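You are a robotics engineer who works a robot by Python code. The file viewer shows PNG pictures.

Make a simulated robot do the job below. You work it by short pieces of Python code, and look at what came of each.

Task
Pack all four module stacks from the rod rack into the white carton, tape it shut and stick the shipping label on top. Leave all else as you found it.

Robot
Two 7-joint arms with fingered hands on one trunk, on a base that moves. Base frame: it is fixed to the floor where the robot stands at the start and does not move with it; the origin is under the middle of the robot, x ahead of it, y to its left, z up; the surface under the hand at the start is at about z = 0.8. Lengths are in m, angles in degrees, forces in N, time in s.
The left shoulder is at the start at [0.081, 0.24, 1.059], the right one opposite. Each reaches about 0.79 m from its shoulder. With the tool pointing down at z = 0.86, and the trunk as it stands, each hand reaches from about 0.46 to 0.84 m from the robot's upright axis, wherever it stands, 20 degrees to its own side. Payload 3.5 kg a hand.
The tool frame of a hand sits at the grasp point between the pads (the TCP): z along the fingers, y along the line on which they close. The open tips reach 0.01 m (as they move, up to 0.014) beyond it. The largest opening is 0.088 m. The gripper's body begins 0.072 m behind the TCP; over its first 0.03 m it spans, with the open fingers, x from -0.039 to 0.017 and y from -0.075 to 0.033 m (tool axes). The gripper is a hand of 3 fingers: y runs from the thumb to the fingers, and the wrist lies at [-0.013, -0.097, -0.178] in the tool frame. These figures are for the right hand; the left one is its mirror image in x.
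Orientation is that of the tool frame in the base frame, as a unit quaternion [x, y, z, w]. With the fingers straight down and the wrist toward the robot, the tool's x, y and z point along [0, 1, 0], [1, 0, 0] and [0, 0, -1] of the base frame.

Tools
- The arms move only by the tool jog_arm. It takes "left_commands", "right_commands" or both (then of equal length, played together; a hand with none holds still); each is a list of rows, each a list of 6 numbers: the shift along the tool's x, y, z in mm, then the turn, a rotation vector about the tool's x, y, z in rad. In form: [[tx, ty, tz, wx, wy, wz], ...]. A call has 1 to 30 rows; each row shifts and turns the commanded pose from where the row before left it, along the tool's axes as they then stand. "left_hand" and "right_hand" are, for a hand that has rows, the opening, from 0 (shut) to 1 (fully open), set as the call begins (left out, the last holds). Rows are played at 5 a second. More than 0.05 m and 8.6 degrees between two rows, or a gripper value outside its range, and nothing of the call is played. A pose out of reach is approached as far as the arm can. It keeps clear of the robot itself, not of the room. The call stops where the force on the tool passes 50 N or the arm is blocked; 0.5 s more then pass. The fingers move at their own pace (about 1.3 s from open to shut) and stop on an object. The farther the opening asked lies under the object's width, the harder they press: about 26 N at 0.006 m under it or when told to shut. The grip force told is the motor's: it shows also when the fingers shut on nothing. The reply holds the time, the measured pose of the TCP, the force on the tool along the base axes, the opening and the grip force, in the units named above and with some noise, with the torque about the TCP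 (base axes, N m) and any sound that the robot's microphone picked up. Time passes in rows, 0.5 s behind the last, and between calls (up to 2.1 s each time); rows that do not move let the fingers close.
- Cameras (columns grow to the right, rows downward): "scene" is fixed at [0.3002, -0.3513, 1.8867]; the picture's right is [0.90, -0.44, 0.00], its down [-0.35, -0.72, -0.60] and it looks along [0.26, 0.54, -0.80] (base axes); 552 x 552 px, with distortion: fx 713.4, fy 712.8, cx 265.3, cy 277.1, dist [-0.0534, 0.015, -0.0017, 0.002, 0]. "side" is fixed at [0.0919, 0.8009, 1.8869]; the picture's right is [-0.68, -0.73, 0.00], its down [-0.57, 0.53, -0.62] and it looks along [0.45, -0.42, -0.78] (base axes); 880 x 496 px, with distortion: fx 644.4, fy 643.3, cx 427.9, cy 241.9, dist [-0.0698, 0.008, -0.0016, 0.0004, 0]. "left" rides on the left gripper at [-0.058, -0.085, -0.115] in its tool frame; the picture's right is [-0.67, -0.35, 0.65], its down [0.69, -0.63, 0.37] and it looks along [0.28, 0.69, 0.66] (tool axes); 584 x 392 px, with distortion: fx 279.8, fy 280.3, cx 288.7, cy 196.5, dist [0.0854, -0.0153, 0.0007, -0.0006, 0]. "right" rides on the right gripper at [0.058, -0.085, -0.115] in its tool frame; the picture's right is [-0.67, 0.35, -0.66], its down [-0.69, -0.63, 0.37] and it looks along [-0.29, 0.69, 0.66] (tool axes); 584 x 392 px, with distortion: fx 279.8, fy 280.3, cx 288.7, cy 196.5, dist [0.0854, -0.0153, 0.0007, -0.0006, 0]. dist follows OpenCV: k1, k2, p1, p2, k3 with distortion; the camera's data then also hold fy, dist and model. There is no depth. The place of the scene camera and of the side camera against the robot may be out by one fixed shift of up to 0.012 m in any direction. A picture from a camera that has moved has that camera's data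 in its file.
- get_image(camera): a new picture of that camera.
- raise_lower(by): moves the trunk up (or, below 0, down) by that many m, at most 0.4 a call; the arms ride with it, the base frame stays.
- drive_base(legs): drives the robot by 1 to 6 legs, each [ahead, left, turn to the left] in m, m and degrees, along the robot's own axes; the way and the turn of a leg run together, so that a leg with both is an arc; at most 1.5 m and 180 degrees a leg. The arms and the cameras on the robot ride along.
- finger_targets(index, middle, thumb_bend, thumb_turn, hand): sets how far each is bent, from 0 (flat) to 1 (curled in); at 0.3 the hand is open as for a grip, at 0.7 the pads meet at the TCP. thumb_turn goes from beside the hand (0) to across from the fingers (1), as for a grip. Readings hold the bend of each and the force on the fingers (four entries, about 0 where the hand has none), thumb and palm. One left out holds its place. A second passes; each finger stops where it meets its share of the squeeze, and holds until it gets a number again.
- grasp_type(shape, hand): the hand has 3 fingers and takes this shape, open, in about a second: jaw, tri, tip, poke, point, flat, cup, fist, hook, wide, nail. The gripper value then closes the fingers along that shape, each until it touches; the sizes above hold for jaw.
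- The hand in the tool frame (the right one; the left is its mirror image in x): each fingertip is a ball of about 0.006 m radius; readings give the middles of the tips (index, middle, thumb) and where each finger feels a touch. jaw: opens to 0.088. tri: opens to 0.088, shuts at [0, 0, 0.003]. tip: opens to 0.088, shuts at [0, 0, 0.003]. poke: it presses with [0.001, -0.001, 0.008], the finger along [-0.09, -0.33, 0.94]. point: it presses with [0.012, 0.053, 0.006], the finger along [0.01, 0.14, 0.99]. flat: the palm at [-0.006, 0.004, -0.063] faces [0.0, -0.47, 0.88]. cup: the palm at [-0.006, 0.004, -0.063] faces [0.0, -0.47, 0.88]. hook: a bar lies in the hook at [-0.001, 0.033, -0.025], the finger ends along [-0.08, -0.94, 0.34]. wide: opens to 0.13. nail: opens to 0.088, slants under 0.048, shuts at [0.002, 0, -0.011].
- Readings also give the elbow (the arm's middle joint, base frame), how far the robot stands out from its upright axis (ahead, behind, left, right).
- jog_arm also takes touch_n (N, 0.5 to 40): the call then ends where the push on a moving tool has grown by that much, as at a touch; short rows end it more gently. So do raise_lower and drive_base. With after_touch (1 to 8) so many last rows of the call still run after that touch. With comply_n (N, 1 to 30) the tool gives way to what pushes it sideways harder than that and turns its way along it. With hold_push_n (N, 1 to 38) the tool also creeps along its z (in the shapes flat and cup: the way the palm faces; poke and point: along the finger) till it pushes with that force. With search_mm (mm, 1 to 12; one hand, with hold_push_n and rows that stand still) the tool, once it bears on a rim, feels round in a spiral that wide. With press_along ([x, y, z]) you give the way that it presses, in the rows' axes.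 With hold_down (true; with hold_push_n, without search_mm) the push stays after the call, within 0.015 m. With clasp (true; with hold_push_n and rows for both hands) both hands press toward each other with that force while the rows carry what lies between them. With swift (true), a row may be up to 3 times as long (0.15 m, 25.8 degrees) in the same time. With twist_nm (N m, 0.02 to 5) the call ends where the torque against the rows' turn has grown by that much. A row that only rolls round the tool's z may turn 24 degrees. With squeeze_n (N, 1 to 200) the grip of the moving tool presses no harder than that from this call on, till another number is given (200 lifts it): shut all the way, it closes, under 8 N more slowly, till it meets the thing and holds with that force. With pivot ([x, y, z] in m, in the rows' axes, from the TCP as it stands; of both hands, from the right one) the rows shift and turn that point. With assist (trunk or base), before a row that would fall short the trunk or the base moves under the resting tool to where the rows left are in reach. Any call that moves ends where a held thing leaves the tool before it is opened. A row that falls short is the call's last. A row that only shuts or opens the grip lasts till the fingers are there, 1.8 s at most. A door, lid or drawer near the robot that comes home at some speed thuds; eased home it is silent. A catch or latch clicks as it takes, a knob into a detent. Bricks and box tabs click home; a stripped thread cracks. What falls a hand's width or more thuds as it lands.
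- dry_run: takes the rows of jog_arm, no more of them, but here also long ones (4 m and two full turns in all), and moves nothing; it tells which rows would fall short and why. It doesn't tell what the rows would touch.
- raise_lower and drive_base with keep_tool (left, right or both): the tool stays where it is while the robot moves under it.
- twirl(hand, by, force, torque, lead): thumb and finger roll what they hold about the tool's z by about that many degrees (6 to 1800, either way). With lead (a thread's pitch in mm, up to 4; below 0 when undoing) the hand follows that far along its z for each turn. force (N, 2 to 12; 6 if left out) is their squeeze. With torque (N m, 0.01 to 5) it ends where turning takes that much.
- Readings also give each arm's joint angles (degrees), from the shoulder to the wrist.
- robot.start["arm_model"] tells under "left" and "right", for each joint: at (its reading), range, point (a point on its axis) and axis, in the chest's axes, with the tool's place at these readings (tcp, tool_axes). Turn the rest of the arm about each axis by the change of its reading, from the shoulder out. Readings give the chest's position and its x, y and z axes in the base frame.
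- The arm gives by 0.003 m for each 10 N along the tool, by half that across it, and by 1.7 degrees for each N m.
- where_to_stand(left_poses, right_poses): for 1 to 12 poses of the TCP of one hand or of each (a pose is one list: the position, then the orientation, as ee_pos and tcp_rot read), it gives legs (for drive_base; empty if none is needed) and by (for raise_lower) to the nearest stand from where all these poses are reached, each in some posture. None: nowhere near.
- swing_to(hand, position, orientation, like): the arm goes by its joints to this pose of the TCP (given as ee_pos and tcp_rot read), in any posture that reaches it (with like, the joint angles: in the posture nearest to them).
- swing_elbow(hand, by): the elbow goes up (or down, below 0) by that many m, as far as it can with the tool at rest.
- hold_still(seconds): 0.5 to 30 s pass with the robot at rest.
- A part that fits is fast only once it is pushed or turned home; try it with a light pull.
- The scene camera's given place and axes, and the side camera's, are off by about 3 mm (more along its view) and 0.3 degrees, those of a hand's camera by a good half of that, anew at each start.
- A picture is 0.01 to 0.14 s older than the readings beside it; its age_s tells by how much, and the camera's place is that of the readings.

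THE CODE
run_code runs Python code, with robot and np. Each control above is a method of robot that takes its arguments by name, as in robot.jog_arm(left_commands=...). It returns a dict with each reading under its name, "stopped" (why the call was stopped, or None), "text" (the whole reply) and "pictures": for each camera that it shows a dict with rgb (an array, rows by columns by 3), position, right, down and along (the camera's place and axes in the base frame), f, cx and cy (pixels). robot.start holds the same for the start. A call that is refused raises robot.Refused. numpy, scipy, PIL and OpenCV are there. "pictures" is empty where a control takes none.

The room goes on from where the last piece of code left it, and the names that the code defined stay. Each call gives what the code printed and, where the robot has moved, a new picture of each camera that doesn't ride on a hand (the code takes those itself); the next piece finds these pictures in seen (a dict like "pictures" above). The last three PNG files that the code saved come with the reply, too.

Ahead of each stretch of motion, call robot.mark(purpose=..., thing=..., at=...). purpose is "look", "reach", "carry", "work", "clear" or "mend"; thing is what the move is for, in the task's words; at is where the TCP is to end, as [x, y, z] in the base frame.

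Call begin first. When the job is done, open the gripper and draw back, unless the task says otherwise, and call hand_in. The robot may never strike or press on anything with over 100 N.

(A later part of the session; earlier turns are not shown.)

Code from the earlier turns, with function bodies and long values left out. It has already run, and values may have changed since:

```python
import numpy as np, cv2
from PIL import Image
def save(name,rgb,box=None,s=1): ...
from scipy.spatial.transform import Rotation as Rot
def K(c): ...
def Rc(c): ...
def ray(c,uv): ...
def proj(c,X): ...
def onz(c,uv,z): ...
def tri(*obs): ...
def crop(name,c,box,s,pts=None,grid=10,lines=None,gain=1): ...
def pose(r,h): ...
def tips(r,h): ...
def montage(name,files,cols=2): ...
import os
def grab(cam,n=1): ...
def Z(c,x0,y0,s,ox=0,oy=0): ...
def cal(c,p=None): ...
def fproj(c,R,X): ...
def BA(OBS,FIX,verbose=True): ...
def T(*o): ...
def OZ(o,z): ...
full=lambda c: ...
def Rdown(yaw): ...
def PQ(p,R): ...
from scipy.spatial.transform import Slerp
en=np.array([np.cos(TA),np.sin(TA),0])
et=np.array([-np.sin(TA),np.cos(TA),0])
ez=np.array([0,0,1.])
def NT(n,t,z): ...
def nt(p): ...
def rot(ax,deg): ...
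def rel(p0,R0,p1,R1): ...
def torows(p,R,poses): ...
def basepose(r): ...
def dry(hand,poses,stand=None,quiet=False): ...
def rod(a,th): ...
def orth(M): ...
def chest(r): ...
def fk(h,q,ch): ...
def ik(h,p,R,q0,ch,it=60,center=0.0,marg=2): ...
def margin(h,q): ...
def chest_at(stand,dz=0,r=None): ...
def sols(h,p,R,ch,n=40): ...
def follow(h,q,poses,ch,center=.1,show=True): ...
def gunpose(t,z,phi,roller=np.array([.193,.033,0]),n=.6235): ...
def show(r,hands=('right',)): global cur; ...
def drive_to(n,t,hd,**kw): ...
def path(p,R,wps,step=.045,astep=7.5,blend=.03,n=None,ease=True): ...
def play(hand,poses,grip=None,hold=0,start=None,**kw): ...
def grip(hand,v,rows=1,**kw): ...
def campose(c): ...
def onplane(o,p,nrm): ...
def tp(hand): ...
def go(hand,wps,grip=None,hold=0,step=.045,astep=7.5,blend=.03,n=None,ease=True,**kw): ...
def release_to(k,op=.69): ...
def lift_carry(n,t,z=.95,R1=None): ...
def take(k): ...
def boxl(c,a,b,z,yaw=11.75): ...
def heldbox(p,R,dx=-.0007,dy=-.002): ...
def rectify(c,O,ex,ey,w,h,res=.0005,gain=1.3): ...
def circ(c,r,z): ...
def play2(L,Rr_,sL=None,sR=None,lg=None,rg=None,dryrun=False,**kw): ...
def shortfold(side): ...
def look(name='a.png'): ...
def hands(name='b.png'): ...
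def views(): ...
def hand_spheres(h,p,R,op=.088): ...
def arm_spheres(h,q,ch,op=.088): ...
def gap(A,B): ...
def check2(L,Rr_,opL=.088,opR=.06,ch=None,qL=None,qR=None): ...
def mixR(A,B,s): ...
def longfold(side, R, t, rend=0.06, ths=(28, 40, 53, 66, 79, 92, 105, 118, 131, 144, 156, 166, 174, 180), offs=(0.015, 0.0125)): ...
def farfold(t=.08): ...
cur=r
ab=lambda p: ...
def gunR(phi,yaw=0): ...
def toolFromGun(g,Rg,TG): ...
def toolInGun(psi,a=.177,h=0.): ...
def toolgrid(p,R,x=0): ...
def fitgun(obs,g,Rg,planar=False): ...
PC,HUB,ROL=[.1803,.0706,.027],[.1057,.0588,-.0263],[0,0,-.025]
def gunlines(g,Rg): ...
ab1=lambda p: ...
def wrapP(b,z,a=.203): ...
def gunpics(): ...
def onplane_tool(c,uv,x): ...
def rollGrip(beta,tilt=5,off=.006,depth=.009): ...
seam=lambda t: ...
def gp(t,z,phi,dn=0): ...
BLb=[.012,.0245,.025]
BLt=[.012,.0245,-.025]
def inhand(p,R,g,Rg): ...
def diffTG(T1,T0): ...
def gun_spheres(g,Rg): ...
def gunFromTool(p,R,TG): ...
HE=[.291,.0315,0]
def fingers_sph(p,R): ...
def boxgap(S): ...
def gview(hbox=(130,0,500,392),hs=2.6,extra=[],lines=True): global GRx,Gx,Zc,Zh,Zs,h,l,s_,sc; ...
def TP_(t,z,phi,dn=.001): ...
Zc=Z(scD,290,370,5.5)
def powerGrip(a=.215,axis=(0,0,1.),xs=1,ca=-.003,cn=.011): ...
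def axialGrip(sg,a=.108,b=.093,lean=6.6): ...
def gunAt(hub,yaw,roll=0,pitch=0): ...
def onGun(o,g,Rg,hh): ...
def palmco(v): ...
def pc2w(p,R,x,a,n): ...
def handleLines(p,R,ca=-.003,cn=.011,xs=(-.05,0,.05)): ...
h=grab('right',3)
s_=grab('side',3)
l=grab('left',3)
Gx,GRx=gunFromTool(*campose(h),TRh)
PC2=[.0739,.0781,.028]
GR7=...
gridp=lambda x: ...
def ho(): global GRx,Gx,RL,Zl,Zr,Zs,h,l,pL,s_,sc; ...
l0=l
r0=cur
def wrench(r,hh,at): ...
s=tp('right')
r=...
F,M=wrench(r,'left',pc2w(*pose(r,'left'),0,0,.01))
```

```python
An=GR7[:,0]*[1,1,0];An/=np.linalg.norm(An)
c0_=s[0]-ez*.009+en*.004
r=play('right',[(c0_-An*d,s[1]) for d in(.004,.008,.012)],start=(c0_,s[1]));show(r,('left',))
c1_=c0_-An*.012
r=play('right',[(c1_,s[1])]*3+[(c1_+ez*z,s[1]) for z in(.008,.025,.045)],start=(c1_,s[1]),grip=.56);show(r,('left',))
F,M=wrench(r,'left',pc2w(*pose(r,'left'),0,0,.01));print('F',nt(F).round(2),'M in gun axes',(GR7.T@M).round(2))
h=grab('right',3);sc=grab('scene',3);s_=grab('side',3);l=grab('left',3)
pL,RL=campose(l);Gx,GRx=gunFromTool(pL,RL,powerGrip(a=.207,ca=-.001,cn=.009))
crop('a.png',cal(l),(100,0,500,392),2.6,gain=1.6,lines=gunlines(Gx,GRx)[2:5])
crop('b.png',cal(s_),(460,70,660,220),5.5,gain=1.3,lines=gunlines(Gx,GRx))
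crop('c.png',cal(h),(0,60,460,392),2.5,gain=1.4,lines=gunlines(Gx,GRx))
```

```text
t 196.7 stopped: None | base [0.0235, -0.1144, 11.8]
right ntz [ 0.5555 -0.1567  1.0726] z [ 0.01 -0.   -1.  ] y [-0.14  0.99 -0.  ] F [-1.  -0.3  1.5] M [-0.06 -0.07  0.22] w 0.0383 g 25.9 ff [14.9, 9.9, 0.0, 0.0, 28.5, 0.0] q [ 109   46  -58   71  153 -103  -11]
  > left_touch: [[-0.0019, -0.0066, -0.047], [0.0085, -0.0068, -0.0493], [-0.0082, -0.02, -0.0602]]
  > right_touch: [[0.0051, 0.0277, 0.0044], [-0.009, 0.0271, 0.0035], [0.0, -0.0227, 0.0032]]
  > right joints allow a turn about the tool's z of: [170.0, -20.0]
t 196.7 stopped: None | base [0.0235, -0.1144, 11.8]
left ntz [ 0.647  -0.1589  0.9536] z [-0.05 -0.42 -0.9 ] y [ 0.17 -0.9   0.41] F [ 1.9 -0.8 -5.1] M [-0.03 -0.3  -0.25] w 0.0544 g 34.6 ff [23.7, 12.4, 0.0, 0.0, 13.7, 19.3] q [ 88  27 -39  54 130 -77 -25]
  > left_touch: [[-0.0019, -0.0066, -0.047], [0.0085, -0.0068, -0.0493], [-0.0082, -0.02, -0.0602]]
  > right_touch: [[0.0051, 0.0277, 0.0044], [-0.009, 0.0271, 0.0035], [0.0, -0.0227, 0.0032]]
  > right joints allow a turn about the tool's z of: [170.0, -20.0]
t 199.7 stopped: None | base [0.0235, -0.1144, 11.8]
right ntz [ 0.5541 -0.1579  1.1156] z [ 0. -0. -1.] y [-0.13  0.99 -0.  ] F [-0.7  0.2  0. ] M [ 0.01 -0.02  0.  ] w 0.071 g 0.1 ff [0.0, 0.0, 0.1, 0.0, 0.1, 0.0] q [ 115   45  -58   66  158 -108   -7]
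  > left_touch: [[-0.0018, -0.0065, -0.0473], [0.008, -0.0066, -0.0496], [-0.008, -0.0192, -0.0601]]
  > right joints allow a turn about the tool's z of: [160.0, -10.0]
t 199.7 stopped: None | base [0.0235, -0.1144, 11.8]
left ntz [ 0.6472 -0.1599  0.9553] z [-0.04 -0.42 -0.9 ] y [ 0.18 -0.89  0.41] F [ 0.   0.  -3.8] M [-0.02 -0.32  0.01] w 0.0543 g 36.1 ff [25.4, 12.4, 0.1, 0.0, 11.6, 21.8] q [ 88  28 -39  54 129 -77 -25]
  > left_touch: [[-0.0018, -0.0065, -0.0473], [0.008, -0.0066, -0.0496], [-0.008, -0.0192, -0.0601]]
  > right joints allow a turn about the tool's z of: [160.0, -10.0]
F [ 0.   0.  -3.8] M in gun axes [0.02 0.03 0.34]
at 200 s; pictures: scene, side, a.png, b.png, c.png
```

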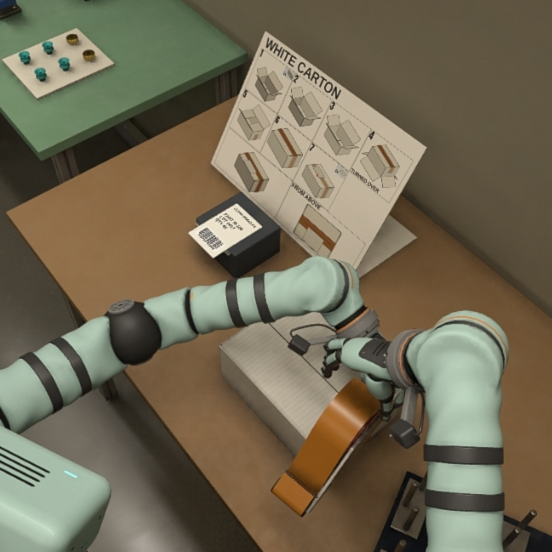

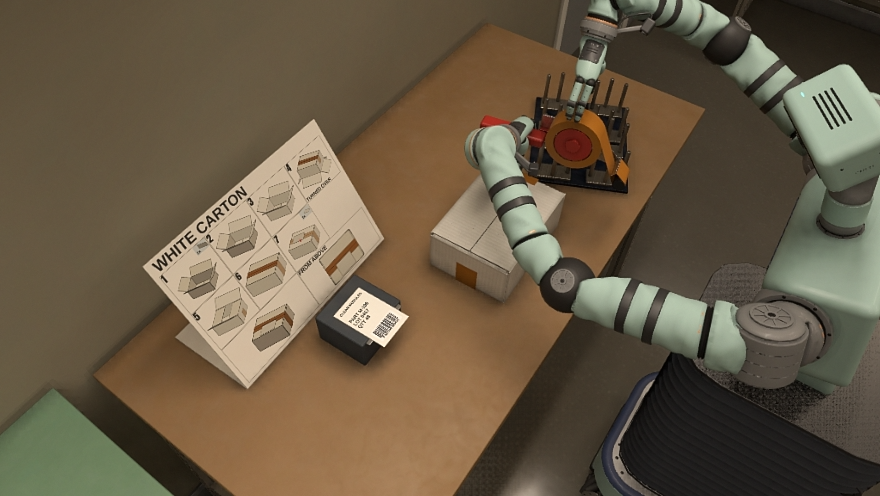

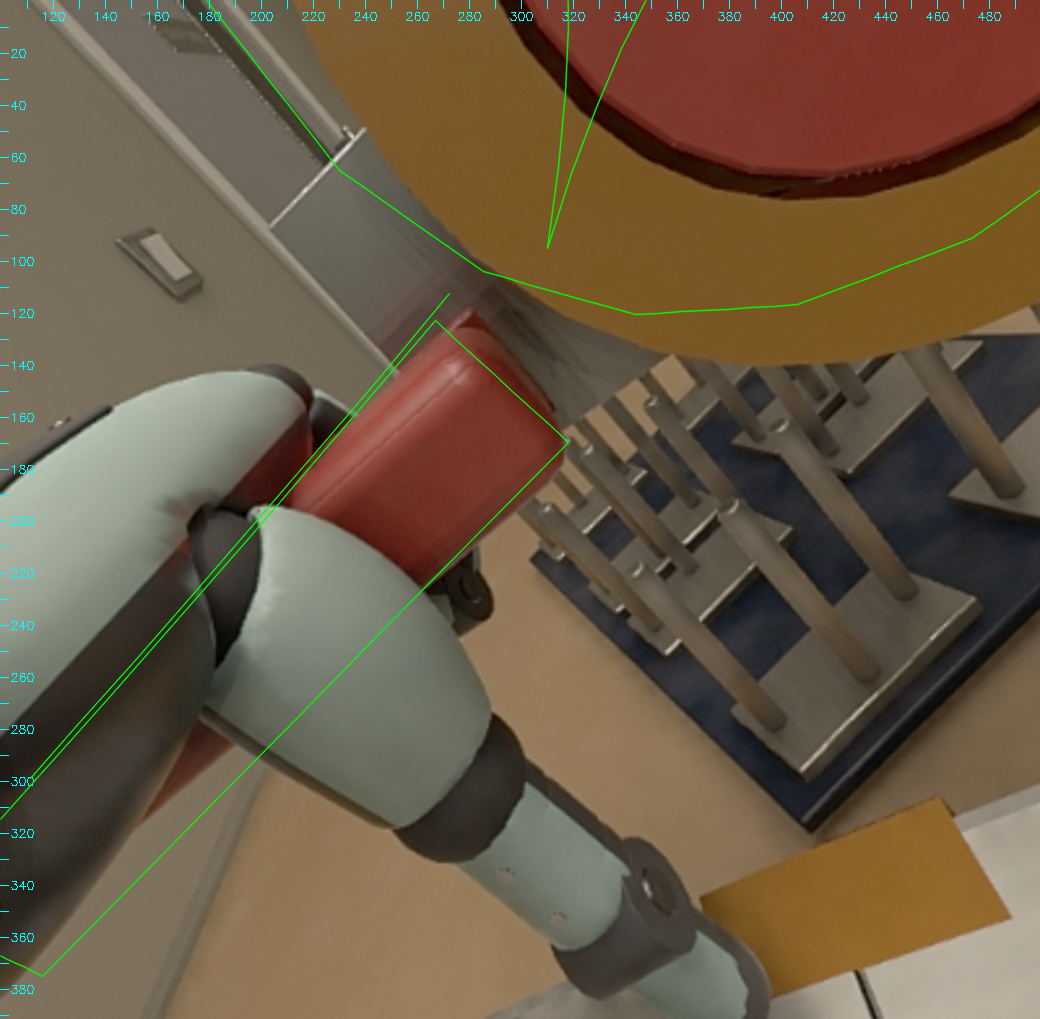

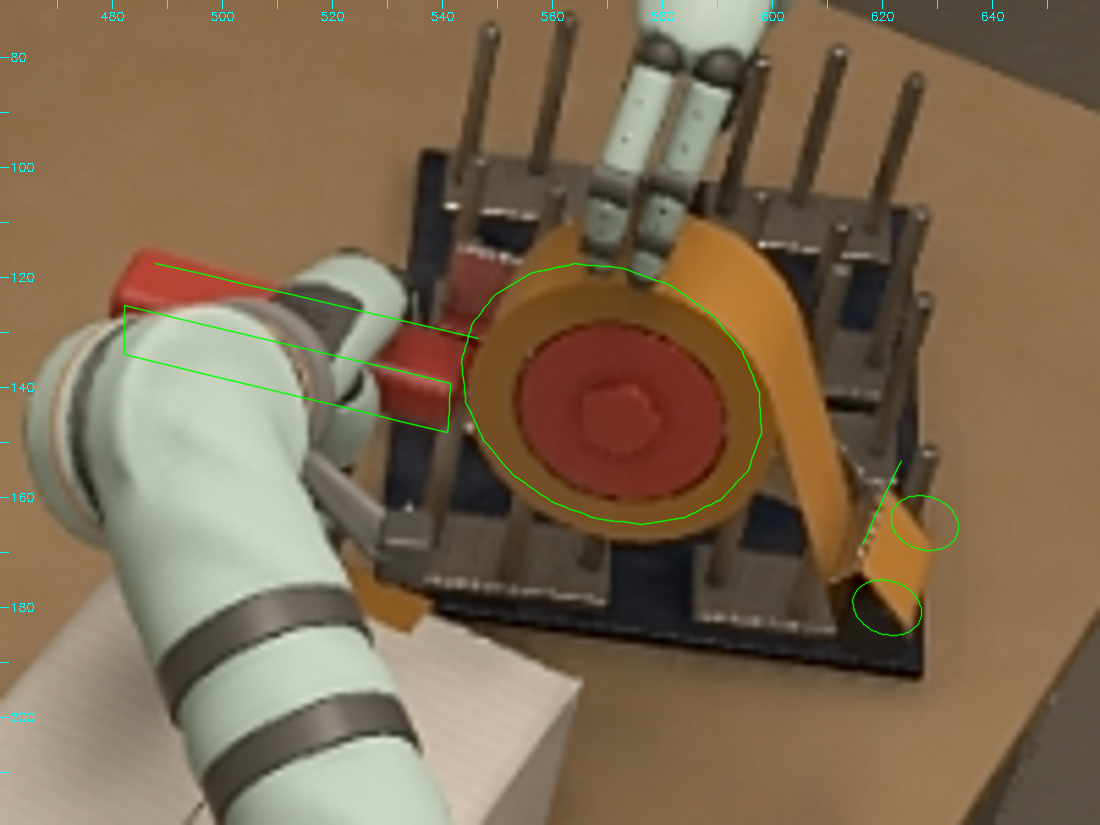

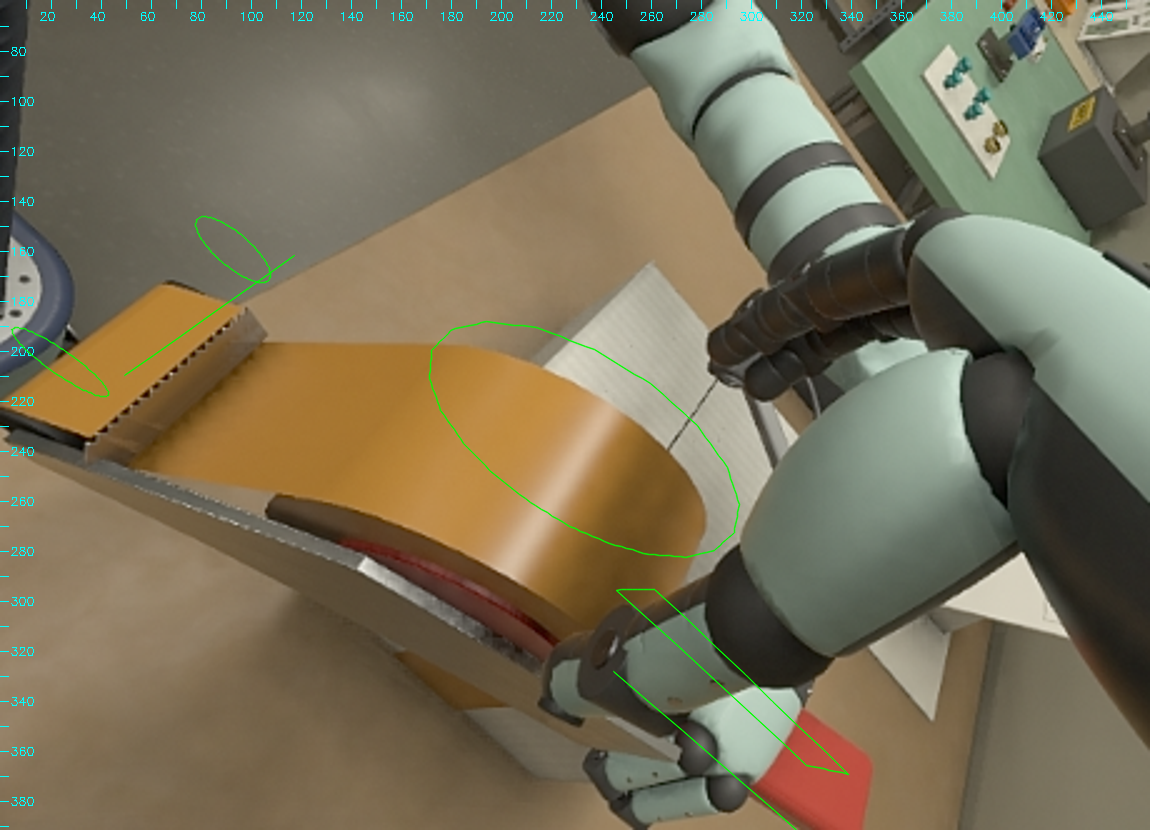

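```python
hF,lF,sF,scF=h,l,s_,sc
Zl=Z(lF,100,0,2.6);Zs=Z(sF,460,70,5.5);Zr=Z(hF,0,60,2.5)
PC3=[.178,.073,.027]
G8,GR8=fitgun([(Zr(361,563),PC2),(Zr(246,308),BLt),(Zr(88,441),BLb),(Zs(619,418),HUB),(Zs(873,630),ROL),(Zl(272,227),PC3),(Zs(134,268),[.289,.0425,0])],Gx,GRx)
TLd=inhand(pL,RL,G8,GR8);TLn=powerGrip(a=.207,ca=-.001,cn=.009)
def relrot(T1,T0): return np.round(np.degrees(Rot.from_matrix(T0[1]@T1[1].T).as_rotvec()),1)
print('gun turned vs nominal (gun axes)',relrot(TLd,TLn),'handle centre',palmco(RL.T@(G8+GR8@[.207,.0315,0]-pL)))
HC=np.array([.207,.0315,0])
def turnInHand(TG,deg,ax=(0,0,1.)):
    Q=rot(np.array(ax,float),-deg);return HC+Q@(TG[0]-HC),Q@TG[1]
TL=turnInHand(TLd,-relrot(TLd,TLn)[2]);print(relrot(TL,TLn))
ch=chest(cur);qL=np.array(cur['left_joint angles']);qR=np.array(cur['right_joint angles'])
tape=[(-.165,.96,30),(-.15,.87,3),(-.125,.856,-2),(-.13,.91,3),(-.11,.91,30),(-.05,.91,45),(.03,.91,50),(.11,.91,55),(.122,.86,57),(.14,.86,20)]
Ph=toolFromGun(NT(.6,-.15,.98),gunR(70),TL)
w,m,QL=follow('left',qL,[Ph]+[toolFromGun(*gp(*x),TL) for x in tape],ch,show=False);print('left',round(w,3),round(m));print(np.round(QL).astype(int))
SLs=[np.vstack([arm_spheres('left',q,ch,.0),gun_spheres(*gp(*x))]) for q,x in zip(QL[1:],tape)]
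out=[]
for t_ in(-.09,-.04,.01):
  for th in (30,42,55):
    for yaw in(0,25,50):
      for ro in(0,-45,45):
        z=en*np.cos(np.radians(th))-ez*np.sin(np.radians(th));y=en*np.sin(np.radians(th))+ez*np.cos(np.radians(th))
        Rr=rot(ez,yaw)@rot(z,ro)@np.column_stack([np.cross(y,z),y,z]);P=(NT(.556,t_,.918),Rr)
        w,m,q=follow('right',qR,[(NT(.5,-.2,1.1),mixR(pose(cur,'right')[1],Rr,.5)),P],ch,show=False)
        if w>.002: continue
        SR=arm_spheres('right',q[-1],ch,.0);g=[gap(S,SR)[0] for S in SLs]
        out.append((round(min(g),3),int(np.argmin(g)),t_,th,yaw,ro,round(m),boxgap(hand_spheres('right',*P,0)[3:]),round((SR[:,2]-SR[:,3]).min(),3),np.round(q[-1]).astype(int).tolist()))
for x in sorted(out,key=lambda x:-x[0])[:22]: print(x)
```

```text
px res [ 0.6 -0.   0.5 -0.7  0.2  1.5 -0.8 -0.4 -0.2 -0.3  1.  -0.9  0.1  1. ]
gun turned vs nominal (gun axes) [1.8 4.6 6.4] handle centre [ 0.0021 -0.0042  0.0074]
[1.6 4.7 0. ]
left 0.0 30
[[  87   60  -51  114   62 -101   82]
 [ 117   37  -73   88   73 -123   65]
 [ 120   17  -90   72   70 -124   56]
 [ 120   17  -93   73   70 -125   55]
 [ 124   22  -90   75   74 -123   54]
 [ 119   47  -87   99   72 -113   72]
 [ 109   68  -83  111   62  -95   73]
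 [ 102   83  -81  113   55  -77   65]
 [  95   94  -80  109   50  -55   56]
 [  87   94  -80  108   38  -49   65]
 [  98   80  -79  114   48  -91   48]]
(0.033, 4, -0.09, 30, 0, 45, 5, 0.0025, np.float64(0.765), [50, -7, -46, 95, -28, -117, 137])
(0.032, 4, -0.09, 42, 0, 45, 8, 0.0075, np.float64(0.781), [54, -8, -42, 97, -11, -129, 135])
(0.031, 4, -0.09, 30, 0, 0, 7, 0.0024, np.float64(0.797), [58, 17, -60, 110, -15, -104, 105])
(0.031, 2, -0.09, 30, 0, -45, 12, 0.0031, np.float64(0.833), [61, 31, -57, 119, 0, -76, 54])
(0.03, 4, -0.09, 42, 0, 0, 10, 0.0067, np.float64(0.847), [69, 21, -63, 113, 14, -119, 115])
(0.029, 4, -0.09, 30, 25, 0, 13, -0.0002, np.float64(0.74), [38, 16, -38, 117, -18, -49, 62])
(0.029, 6, 0.01, 30, 0, 45, 2, 0.0008, np.float64(0.816), [62, -21, -46, 69, -26, -121, 150])
(0.029, 6, 0.01, 30, 25, 0, 15, -0.0028, np.float64(0.766), [51, 7, -49, 103, -27, -58, 78])
(0.028, 5, -0.04, 30, 0, 0, 8, 0.001, np.float64(0.81), [63, 10, -63, 101, -14, -107, 109])
(0.028, 5, -0.04, 30, 0, 45, 5, 0.0015, np.float64(0.786), [55, -14, -46, 84, -28, -119, 143])
(0.028, 6, 0.01, 30, 0, -45, 16, 0.0013, np.float64(0.86), [73, 17, -66, 104, 1, -83, 64])
(0.028, 6, 0.01, 30, 25, -45, 16, -0.0008, np.float64(0.79), [55, 16, -43, 105, 17, -40, 5])
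(0.028, 6, 0.01, 30, 25, 45, 10, 0.0036, np.float64(0.782), [56, -4, -52, 94, -20, -97, 131])
(0.028, 6, 0.01, 42, 25, 0, 15, 0.0028, np.float64(0.824), [65, 15, -56, 105, 1, -78, 87])
(0.027, 2, -0.09, 30, 25, 45, 8, 0.0058, np.float64(0.752), [46, 9, -46, 113, -18, -92, 122])
(0.027, 5, -0.04, 30, 0, -45, 14, 0.0021, np.float64(0.845), [67, 24, -62, 112, 0, -80, 59])
(0.027, 5, -0.04, 42, 0, 0, 12, 0.0056, np.float64(0.857), [73, 13, -65, 104, 15, -121, 118])
(0.027, 5, -0.04, 42, 0, 45, 8, 0.0069, np.float64(0.802), [59, -15, -43, 85, -11, -129, 140])
(0.027, 5, -0.04, 42, 25, 45, 12, 0.0091, np.float64(0.806), [62, 7, -52, 105, 8, -115, 132])
(0.027, 6, 0.01, 30, 0, 0, 10, -0.0004, np.float64(0.826), [68, 2, -65, 90, -12, -109, 113])
(0.027, 6, 0.01, 42, 0, 0, 13, 0.0045, np.float64(0.872), [78, 5, -67, 93, 16, -120, 121])
(0.027, 6, 0.01, 42, 0, -45, 16, 0.0067, np.float64(0.895), [81, 19, -66, 104, 21, -87, 69])
at 200 s; pictures: none, as the robot has not moved
```

```python
def holdPose(t_,th,yaw,ro,n_=.556,z_=.918):
    z=en*np.cos(np.radians(th))-ez*np.sin(np.radians(th));y=en*np.sin(np.radians(th))+ez*np.cos(np.radians(th))
    return NT(n_,t_,z_),rot(ez,yaw)@rot(z,ro)@np.column_stack([np.cross(y,z),y,z])
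def tablegap(S):
    d=np.column_stack([np.maximum(.405-S[:,:3]@en,0),np.maximum(S[:,2]-.8,0)]);return round(float((np.linalg.norm(d,axis=1)-S[:,3]).min()),3)
for c_ in [(-.07,42,0,0),(-.07,42,0,-25),(-.07,42,0,-45),(-.07,36,10,-30),(-.07,42,15,-30),(-.04,42,10,-30),(-.07,50,10,-30),(-.0,42,10,-30)]:
    P=holdPose(*c_);w,m,q=follow('right',qR,[(NT(.5,-.2,1.1),mixR(pose(cur,'right')[1],P[1],.5)),P],ch,show=False)
    SR=arm_spheres('right',q[-1],ch,0.)
    print(c_,'body gap',[gap(S,SR[7:])[0] for S in SLs][:6],'table',tablegap(SR),'box',boxgap(SR[3:]),'q',np.round(q[-1]),'margin',round(margin('right',q[-1])),'cam',nt(P[0]+P[1]@[.058,-.085,-.115]).round(3))
```

```text
(-0.07, 42, 0, 0) body gap [0.094, 0.075, 0.062, 0.085, 0.048, 0.064] table 0.058 box 0.0062 q [  71.   18.  -64.  109.   15. -120.  116.] margin 35 cam [ 0.414 -0.012  0.932]
(-0.07, 42, 0, -25) body gap [0.098, 0.058, 0.043, 0.07, 0.047, 0.06] table 0.076 box 0.0066 q [  72.   27.  -64.  115.   15. -100.   89.] margin 29 cam [ 0.403 -0.053  0.919]
(-0.07, 42, 0, -45) body gap [0.083, 0.04, 0.025, 0.052, 0.046, 0.06] table 0.085 box 0.0077 q [ 72.  31. -61. 117.  21. -85.  63.] margin 27 cam [ 0.403 -0.089  0.92 ]
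(-0.07, 36, 10, -30) body gap [0.103, 0.046, 0.029, 0.066, 0.049, 0.069] table 0.05 box 0.0026 q [ 59.  28. -53. 117.   1. -71.  60.] margin 27 cam [ 0.404 -0.089  0.903]
(-0.07, 42, 15, -30) body gap [0.088, 0.028, 0.012, 0.049, 0.047, 0.062] table 0.054 box 0.0046 q [ 60.  30. -50. 118.  14. -68.  54.] margin 26 cam [ 0.405 -0.102  0.919]
(-0.04, 42, 10, -30) body gap [0.093, 0.055, 0.041, 0.067, 0.046, 0.056] table 0.06 box 0.0049 q [ 68.  26. -58. 113.  12. -79.  67.] margin 31 cam [ 0.403 -0.059  0.919]
(-0.07, 50, 10, -30) body gap [0.073, 0.025, 0.011, 0.039, 0.04, 0.052] table 0.092 box 0.009 q [ 73.  34. -59. 117.  27. -82.  71.] margin 27 cam [ 0.404 -0.089  0.94 ]
(-0.0, 42, 10, -30) body gap [0.106, 0.055, 0.043, 0.088, 0.046, 0.037] table 0.067 box 0.0043 q [ 72.  20. -61. 107.  11. -81.  71.] margin 37 cam [ 0.403 -0.019  0.919]
at 200 s; pictures: none, as the robot has not moved
```

```python
PH=holdPose(-.06,42,0,-5,z_=.926)
sR=tp('right');sL=tp('left')
def TLx(d): return turnInHand(TL,-d)
def timed(s,wps,n):
    """waypoints with row times; smooth by a short moving mean"""
    ts=[0]+[w[0] for w in wps];Pa=np.array([s[0]]+[w[1][0] for w in wps]);sl=Slerp(ts,Rot.from_matrix(np.array([s[1]]+[w[1][1] for w in wps])));out=[]
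    for k in range(1,n+1):
        b=min(1.2,k,n-k);xs=np.clip(k+np.linspace(-b,b,5),0,ts[-1])
        out.append((np.array([np.interp(xs,ts,Pa[:,j]).mean() for j in range(3)]),sl(xs).mean().as_matrix()))
    return out
n=24
PR=timed(sR,[(3,(NT(.53,-.215,1.155),mixR(sR[1],PH[1],.12))),(9,(NT(.47,-.29,1.10),mixR(sR[1],PH[1],.45))),(15,(NT(.47,-.2,.98),mixR(sR[1],PH[1],.8))),(20,(NT(.53,-.08,.945),PH[1])),(24,PH)],n)
Lq=toolFromGun(*gp(-.165,.975,40),TLx(-4))
PL=timed(sL,[(2,sL),(13,toolFromGun(NT(.62,-.13,1.0),rot(ez,-15)@gunR(72),TLd)),(24,Lq)],n)
a_,b_=check2(PL,PR,.0,.05)
print('gun-right',[gap(gun_spheres(*gunFromTool(*P,TLd)),arm_spheres('right',q,ch,.05))[0] for P,q in zip(PL,b_)])
print('gun-box',min(boxgap(gun_spheres(*gunFromTool(*P,TLd))) for P in PL),'L-box',min(boxgap(hand_spheres('left',*P,.125)[2:]) for P in PL),'R-box',[boxgap(hand_spheres('right',*P,0)) for P in PR[-8:]])
allrods=np.array([[*NT(n_,t_,.9),.02] for n_,t_ in[(.614,-.246),(.651,-.244),(.506,-.298),(.541,-.295),(.589,-.273),(.48,-.325)]])
print('R-rods',min(gap(arm_spheres('right',q,ch,0),allrods)[0] for q in b_),'table',min(tablegap(arm_spheres('right',q,ch,0)) for q in b_))
print('max steps',[round(max(np.linalg.norm(x[:3]) for x in torows(*s_0,P_)),1) for s_0,P_ in((sL,PL),(sR,PR))],[round(np.degrees(max(np.linalg.norm(x[3:]) for x in torows(*s_0,P_))),1) for s_0,P_ in((sL,PL),(sR,PR))])
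rr=play2(PL,PR,sL,sR,dryrun=True)
```

```text
err 0.0 0.07 margin 37 2 gap (0.078, 14, 8) at 19 qL [ 106.   40.  -57.   94.   69. -124.   69.] qR [ 48.  -1. -42. 108. -16. -91.  71.]
gun-right [0.027, 0.038, 0.048, 0.058, 0.063, 0.075, 0.093, 0.115, 0.124, 0.123, 0.121, 0.117, 0.105, 0.089, 0.081, 0.082, 0.069, 0.061, 0.061, 0.066, 0.07, 0.071, 0.073, 0.075]
gun-box 0.0572 L-box 0.0126 R-box [0.0659, 0.0499, 0.0374, 0.0274, 0.0206, 0.0157, 0.011, 0.0062]
R-rods 0.099 table 0.046
max steps [np.float64(20.9), np.float64(27.7)] [np.float64(5.8), np.float64(5.9)]
right hand would fall short: row 13, 14, 15, 16, 17 (row 13: joint 4 at its end (1 is at the shoulder); short by 0.015 m and 4.0 degrees; another posture of the arm reaches the last pose; with assist the robot looks for a place from which the rows are in reach)
left fingertips at the last pose, as now bent (base frame): [[0.624, 0.077, 1.141], [0.622, 0.084, 1.149], [0.585, 0.114, 1.098]]
right fingertips at the last pose, as now bent (base frame): [[0.586, 0.07, 0.953], [0.589, 0.057, 0.956], [0.532, 0.046, 0.892]]
at 200 s; pictures: scene, side
```

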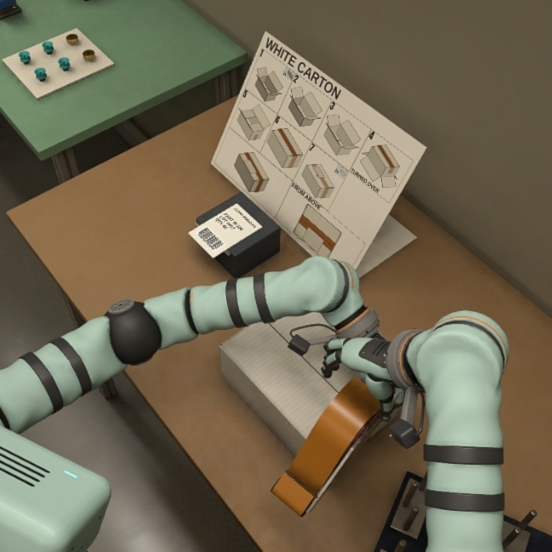

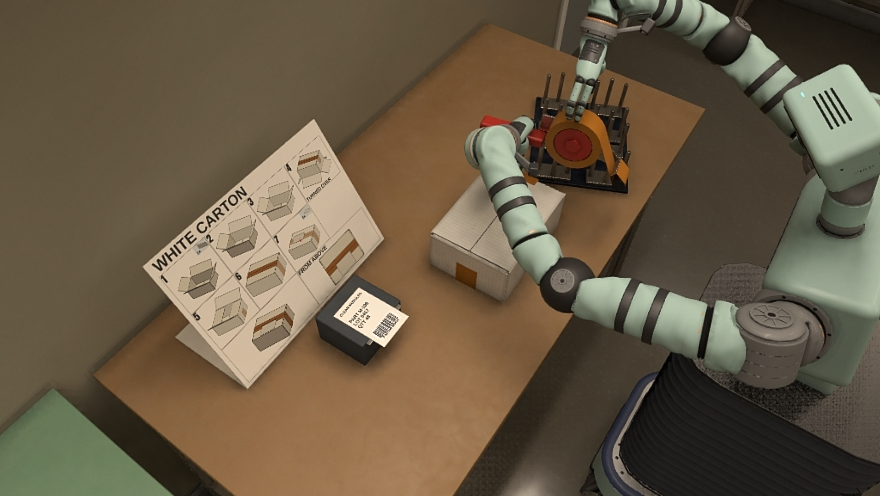

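```python
PR=timed(sR,[(3,(NT(.545,-.21,1.155),mixR(sR[1],PH[1],.12))),(9,(NT(.525,-.24,1.11),mixR(sR[1],PH[1],.42))),(15,(NT(.52,-.16,1.0),mixR(sR[1],PH[1],.75))),(20,(NT(.54,-.08,.948),mixR(sR[1],PH[1],.97))),(24,PH)],n)
PL=timed(sL,[(2,sL),(12,toolFromGun(NT(.635,-.125,1.0),rot(ez,-10)@gunR(75),TLd)),(17,toolFromGun(NT(.635,-.14,.995),rot(ez,0)@gunR(62),TLd)),(24,Lq)],n)
a_,b_=check2(PL,PR,.0,.05)
print('gun-right',[gap(gun_spheres(*gunFromTool(*P,TLd)),arm_spheres('right',q,ch,.05))[0] for P,q in zip(PL,b_)])
print('gun-box',min(boxgap(gun_spheres(*gunFromTool(*P,TLd))) for P in PL),'L-box',min(boxgap(hand_spheres('left',*P,.125)[2:]) for P in PL),'R-box',[boxgap(hand_spheres('right',*P,0)) for P in PR[-8:]])
print('R-rods',min(gap(arm_spheres('right',q,ch,0),allrods)[0] for q in b_),'table',min(tablegap(arm_spheres('right',q,ch,0)) for q in b_))
print('max steps',[round(max(np.linalg.norm(x[:3]) for x in torows(*s_0,P_)),1) for s_0,P_ in((sL,PL),(sR,PR))],[round(np.degrees(max(np.linalg.norm(x[3:]) for x in torows(*s_0,P_))),1) for s_0,P_ in((sL,PL),(sR,PR))])
rr=play2(PL,PR,sL,sR,dryrun=True)
```

```text
err 0.0 0.0 margin 37 9 gap (0.067, 14, 7) at 18 qL [ 107.   41.  -60.   94.   70. -122.   70.] qR [  65.   14.  -57.  109.    5. -110.   99.]
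gun-right [0.028, 0.037, 0.046, 0.05, 0.05, 0.053, 0.06, 0.072, 0.083, 0.092, 0.091, 0.089, 0.081, 0.068, 0.058, 0.051, 0.048, 0.05, 0.056, 0.061, 0.065, 0.067, 0.071, 0.075]
gun-box 0.0572 L-box 0.0126 R-box [0.0608, 0.0497, 0.039, 0.0301, 0.023, 0.0173, 0.0117, 0.0062]
R-rods 0.057 table 0.043
max steps [np.float64(23.8), np.float64(22.7)] [np.float64(6.8), np.float64(5.6)]
every row is in reach
left fingertips at the last pose, as now bent (base frame): [[0.624, 0.077, 1.141], [0.622, 0.084, 1.149], [0.585, 0.114, 1.098]]
right fingertips at the last pose, as now bent (base frame): [[0.586, 0.07, 0.953], [0.589, 0.057, 0.956], [0.532, 0.046, 0.892]]
at 200 s; pictures: scene, side
```

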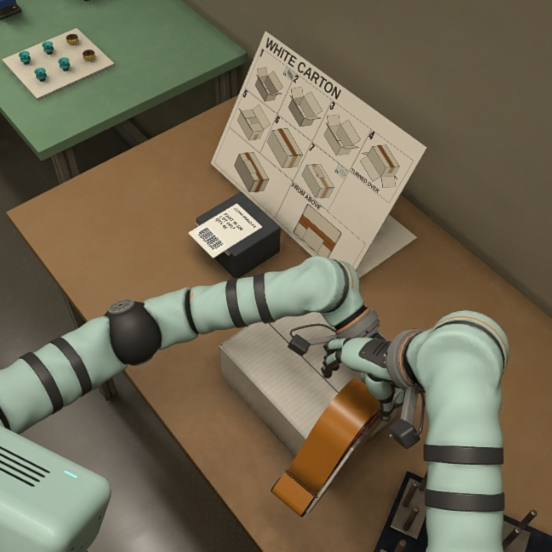

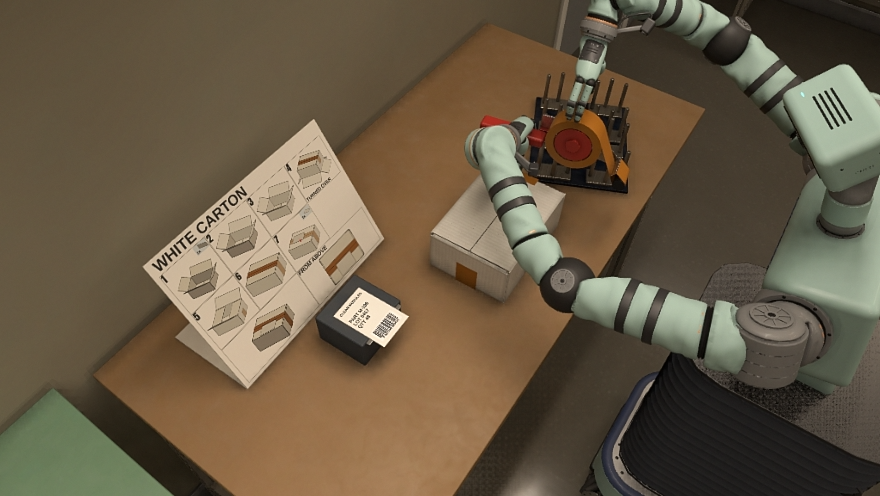

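```python
robot.mark(purpose='carry',thing='tape gun',at=[float(x) for x in Lq[0]])
r=play2(PL,PR,sL,sR,rg=0.)
def tv(TG=None,rbox=(0,0,584,392),rs=2,extra=[],cbox=(200,200,500,490)):
    global h,l,s_,sc,pL,RL,Gx,GRx,Zl,Zr,Zs,Zc
    h=grab('right',2);sc=grab('scene',2);s_=grab('side',2);l=grab('left',2)
    pL,RL=campose(l);Gx,GRx=gunFromTool(pL,RL,TG or TL)
    print('model roller',nt(Gx),'axis',nt(GRx[:,2]).round(3),'phi',np.degrees(np.arctan2(GRx[:,0]@et,GRx[2,0])).round(1))
    gl=gunlines(Gx,GRx);gl=gl[:3]+gl[-1:]
    crop('a.png',cal(h),rbox,rs,gain=1.4,lines=gl[:2]+extra)
    crop('b.png',cal(s_),(400,40,660,320),3.8,gain=1.2,lines=gl+extra);crop('c.png',cal(sc),cbox,3.6,gain=1.2,lines=gl+extra)
    Zr=Z(h,rbox[0],rbox[1],rs);Zs=Z(s_,400,40,3.8);Zc=Z(sc,cbox[0],cbox[1],3.6)
tv(TLx(-4))
```

```text
t 205.1 stopped: None | base [0.0235, -0.1144, 11.8]
left ntz [ 0.6542 -0.0223  1.118 ] z [ 0.47  0.61 -0.64] y [ 0.88 -0.38  0.28] F [-0.2  1.  -4.4] M [ 0.43 -0.12 -0.04] w 0.054 g 34.0 ff [24.7, 12.2, 0.1, 0.1, 10.5, 20.2] q [ 109   41  -61   93   72 -122   70]
right ntz [ 0.5569 -0.0582  0.9249] z [ 0.74  0.   -0.67] y [0.66 0.09 0.74] F [-0.4 -0.4  0.4] M [-0.   -0.02  0.  ] w 0.0003 g 26.4 ff [0.0, 0.0, 0.1, 0.0, 0.0, 0.0] q [  79   22  -70  111   24 -121  121]
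  > left_touch: [[-0.0019, -0.0058, -0.0472], [0.0083, -0.0058, -0.0489], [-0.0081, -0.0195, -0.0597]]
  > left joints allow a turn about the tool's z of: [100.0, -50.0]
  > right joints allow a turn about the tool's z of: [60.0, -110.0]
model roller [ 0.6274 -0.165   0.9772] axis [ 1.     0.03  -0.007] phi 40.1
at 205 s; pictures: scene, side, a.png, b.png, c.png
```

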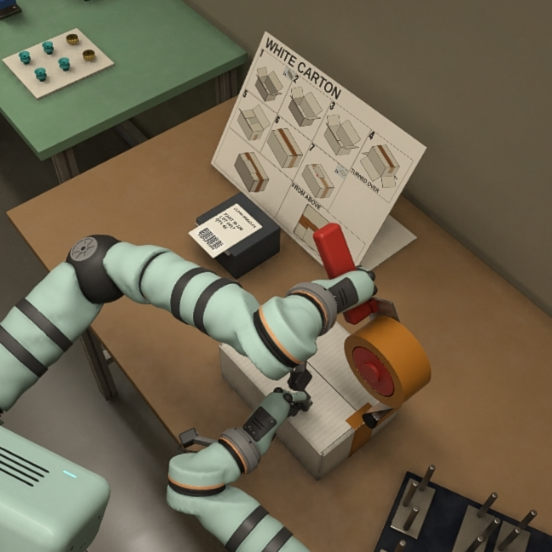

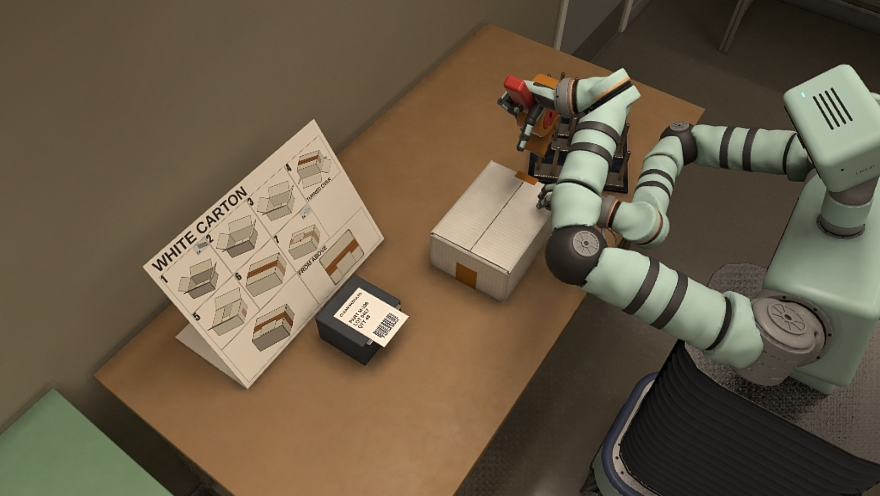

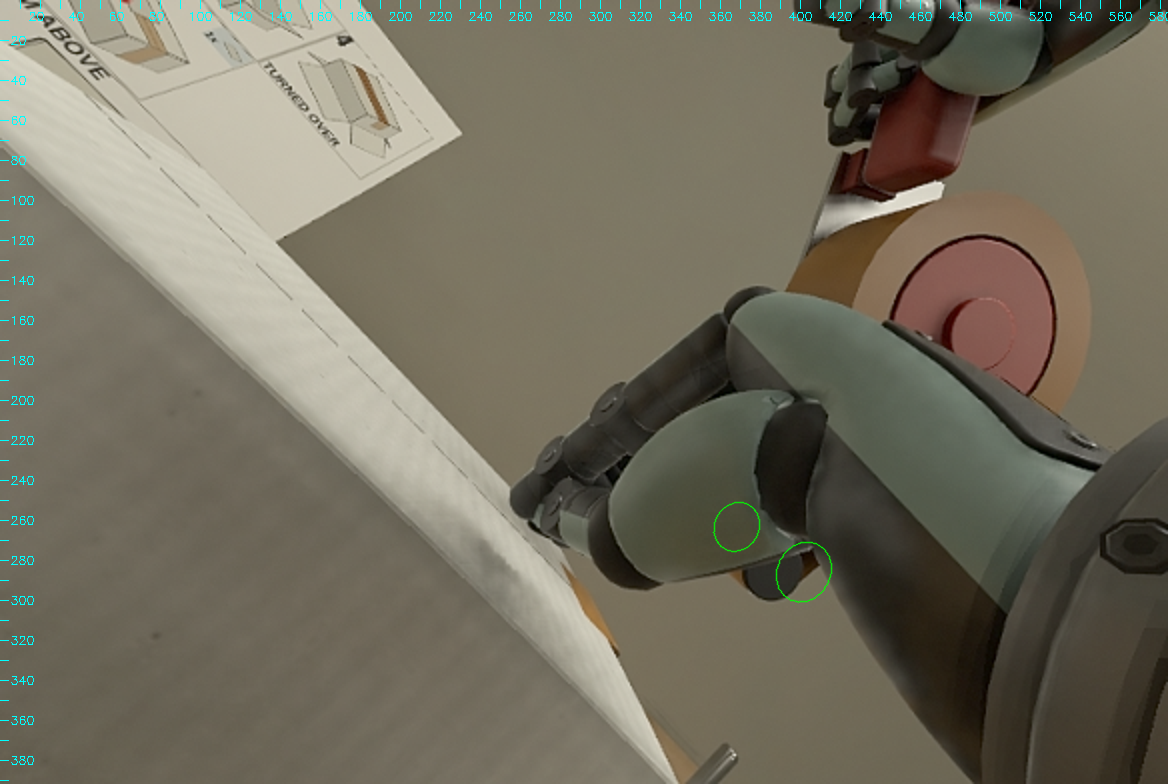

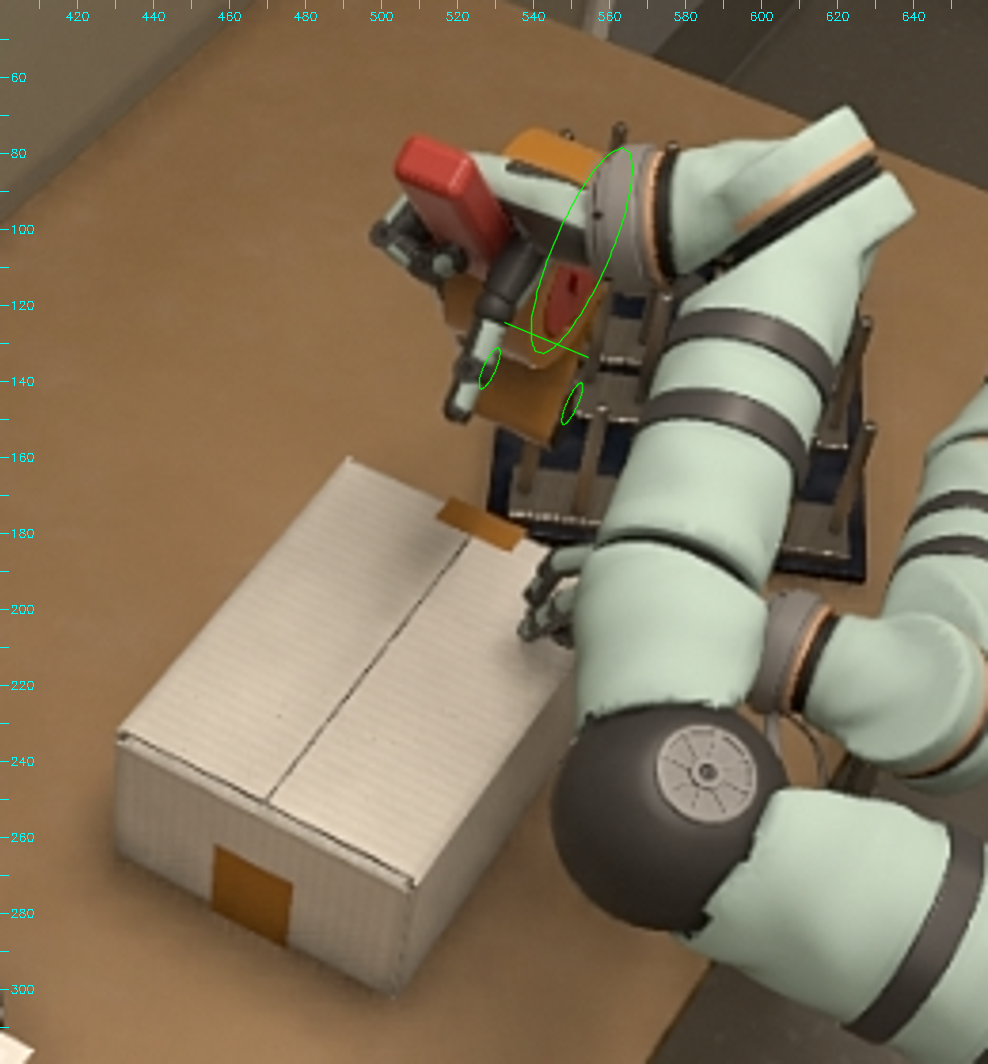

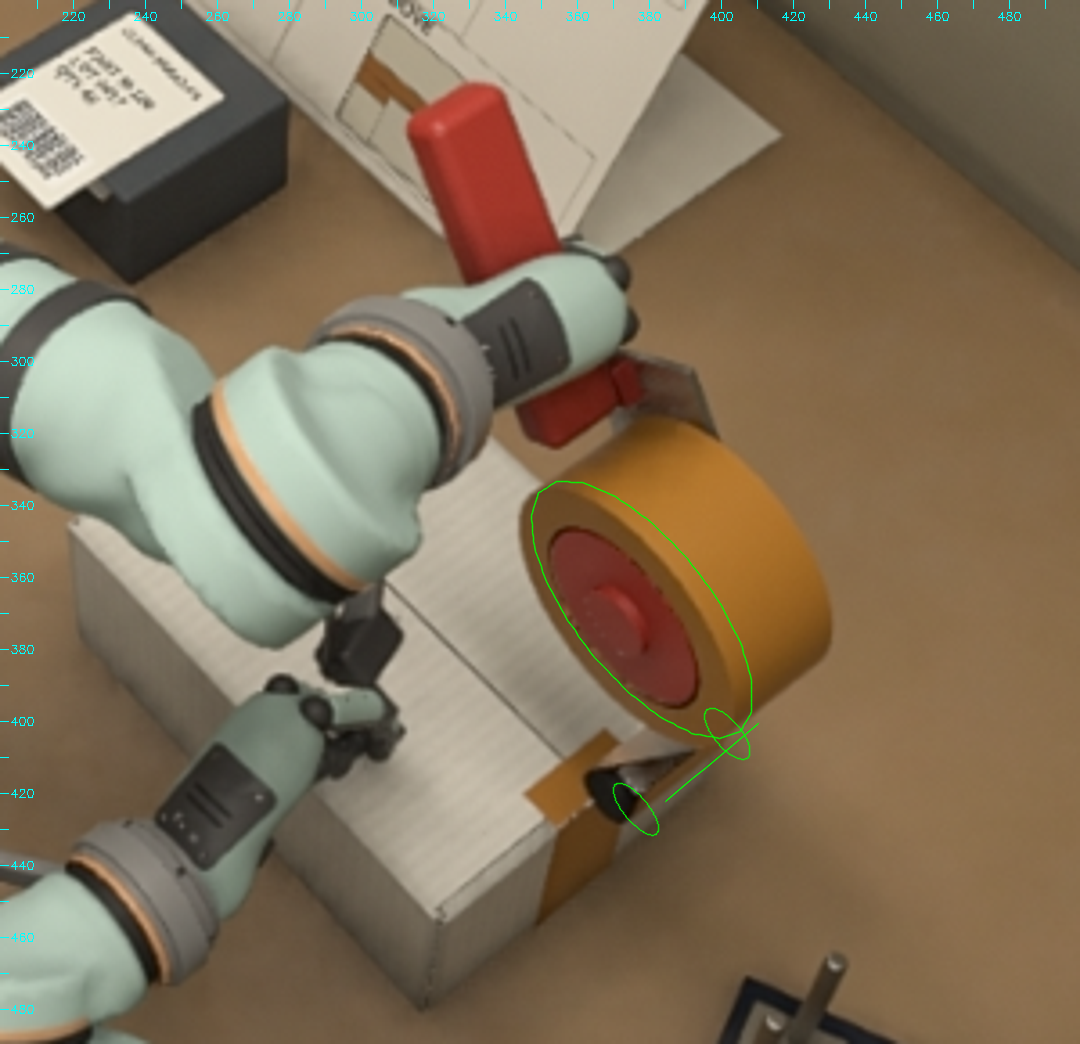

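```python
G9,GR9=fitgun([(Zc(612,620),HUB),(Zc(608,795),ROL),(Zc(457,106),HE),(Zr(985,334),HUB),(Zr(772,571),ROL),(Zs(434,163),HE),(Zc(694,370),PC3)],Gx,GRx)
TLa=inhand(pL,RL,G9,GR9);print(relrot(TLa,TLn),palmco(RL.T@(G9+GR9@HC-pL)),nt(G9),nt(GR9[:,2]))
p,R=tp('right')
robot.mark(purpose='work',thing='steady the white carton',at=[float(x) for x in p-ez*.012])
r=show(robot.jog_arm(right_commands=[[0.]*6]*7,hold_push_n=12,press_along=[float(x) for x in R.T@-ez],hold_down=True),('right','left'))
```

```text
px res [ 0.9  0.8 -0.1  1.1  0.4  1.4 -1.8 -2.1  1.4 -1.9  0.3  0.8  0.1  3.1]
[-1.1  3.4  8.1] [ 0.0002 -0.004   0.0059] [ 0.6253 -0.1546  0.9697] [ 0.9997 -0.0237  0.0106]
t 207.0 stopped: None | base [0.0235, -0.1144, 11.8]
right ntz [ 0.5558 -0.0584  0.9114] z [ 0.75  0.01 -0.66] y [0.66 0.09 0.75] F [ 0.2 -1.2 13.3] M [-0.02  0.    0.  ] w 0.0003 g 4.9 ff [0.0, 0.0, 0.1, 0.1, 31.2, 0.1] q [  78   22  -72  109   21 -120  122]
left ntz [ 0.6548 -0.023   1.1175] z [ 0.47  0.61 -0.64] y [ 0.88 -0.38  0.28] F [-0.3 -1.  -3.8] M [ 0.46 -0.11  0.02] w 0.0545 g 33.4 ff [24.5, 11.9, 0.1, 0.0, 10.4, 19.9] q [ 109   41  -61   93   71 -122   70]
  > left_mean force: [0.07, 0.15, -4.14]
  > left_touch: [[-0.0018, -0.0063, -0.0474], [0.0079, -0.0061, -0.0479], [-0.0078, -0.0196, -0.0601]]
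  > right_mean force: [0.48, -0.08, 5.78]
  > right_still pressing with: 12
  > right_touch: [-, -, [-0.0014, -0.002, 0.0034]]
  > right joints allow a turn about the tool's z of: [60.0, -120.0]
at 207 s; pictures: scene, side
```

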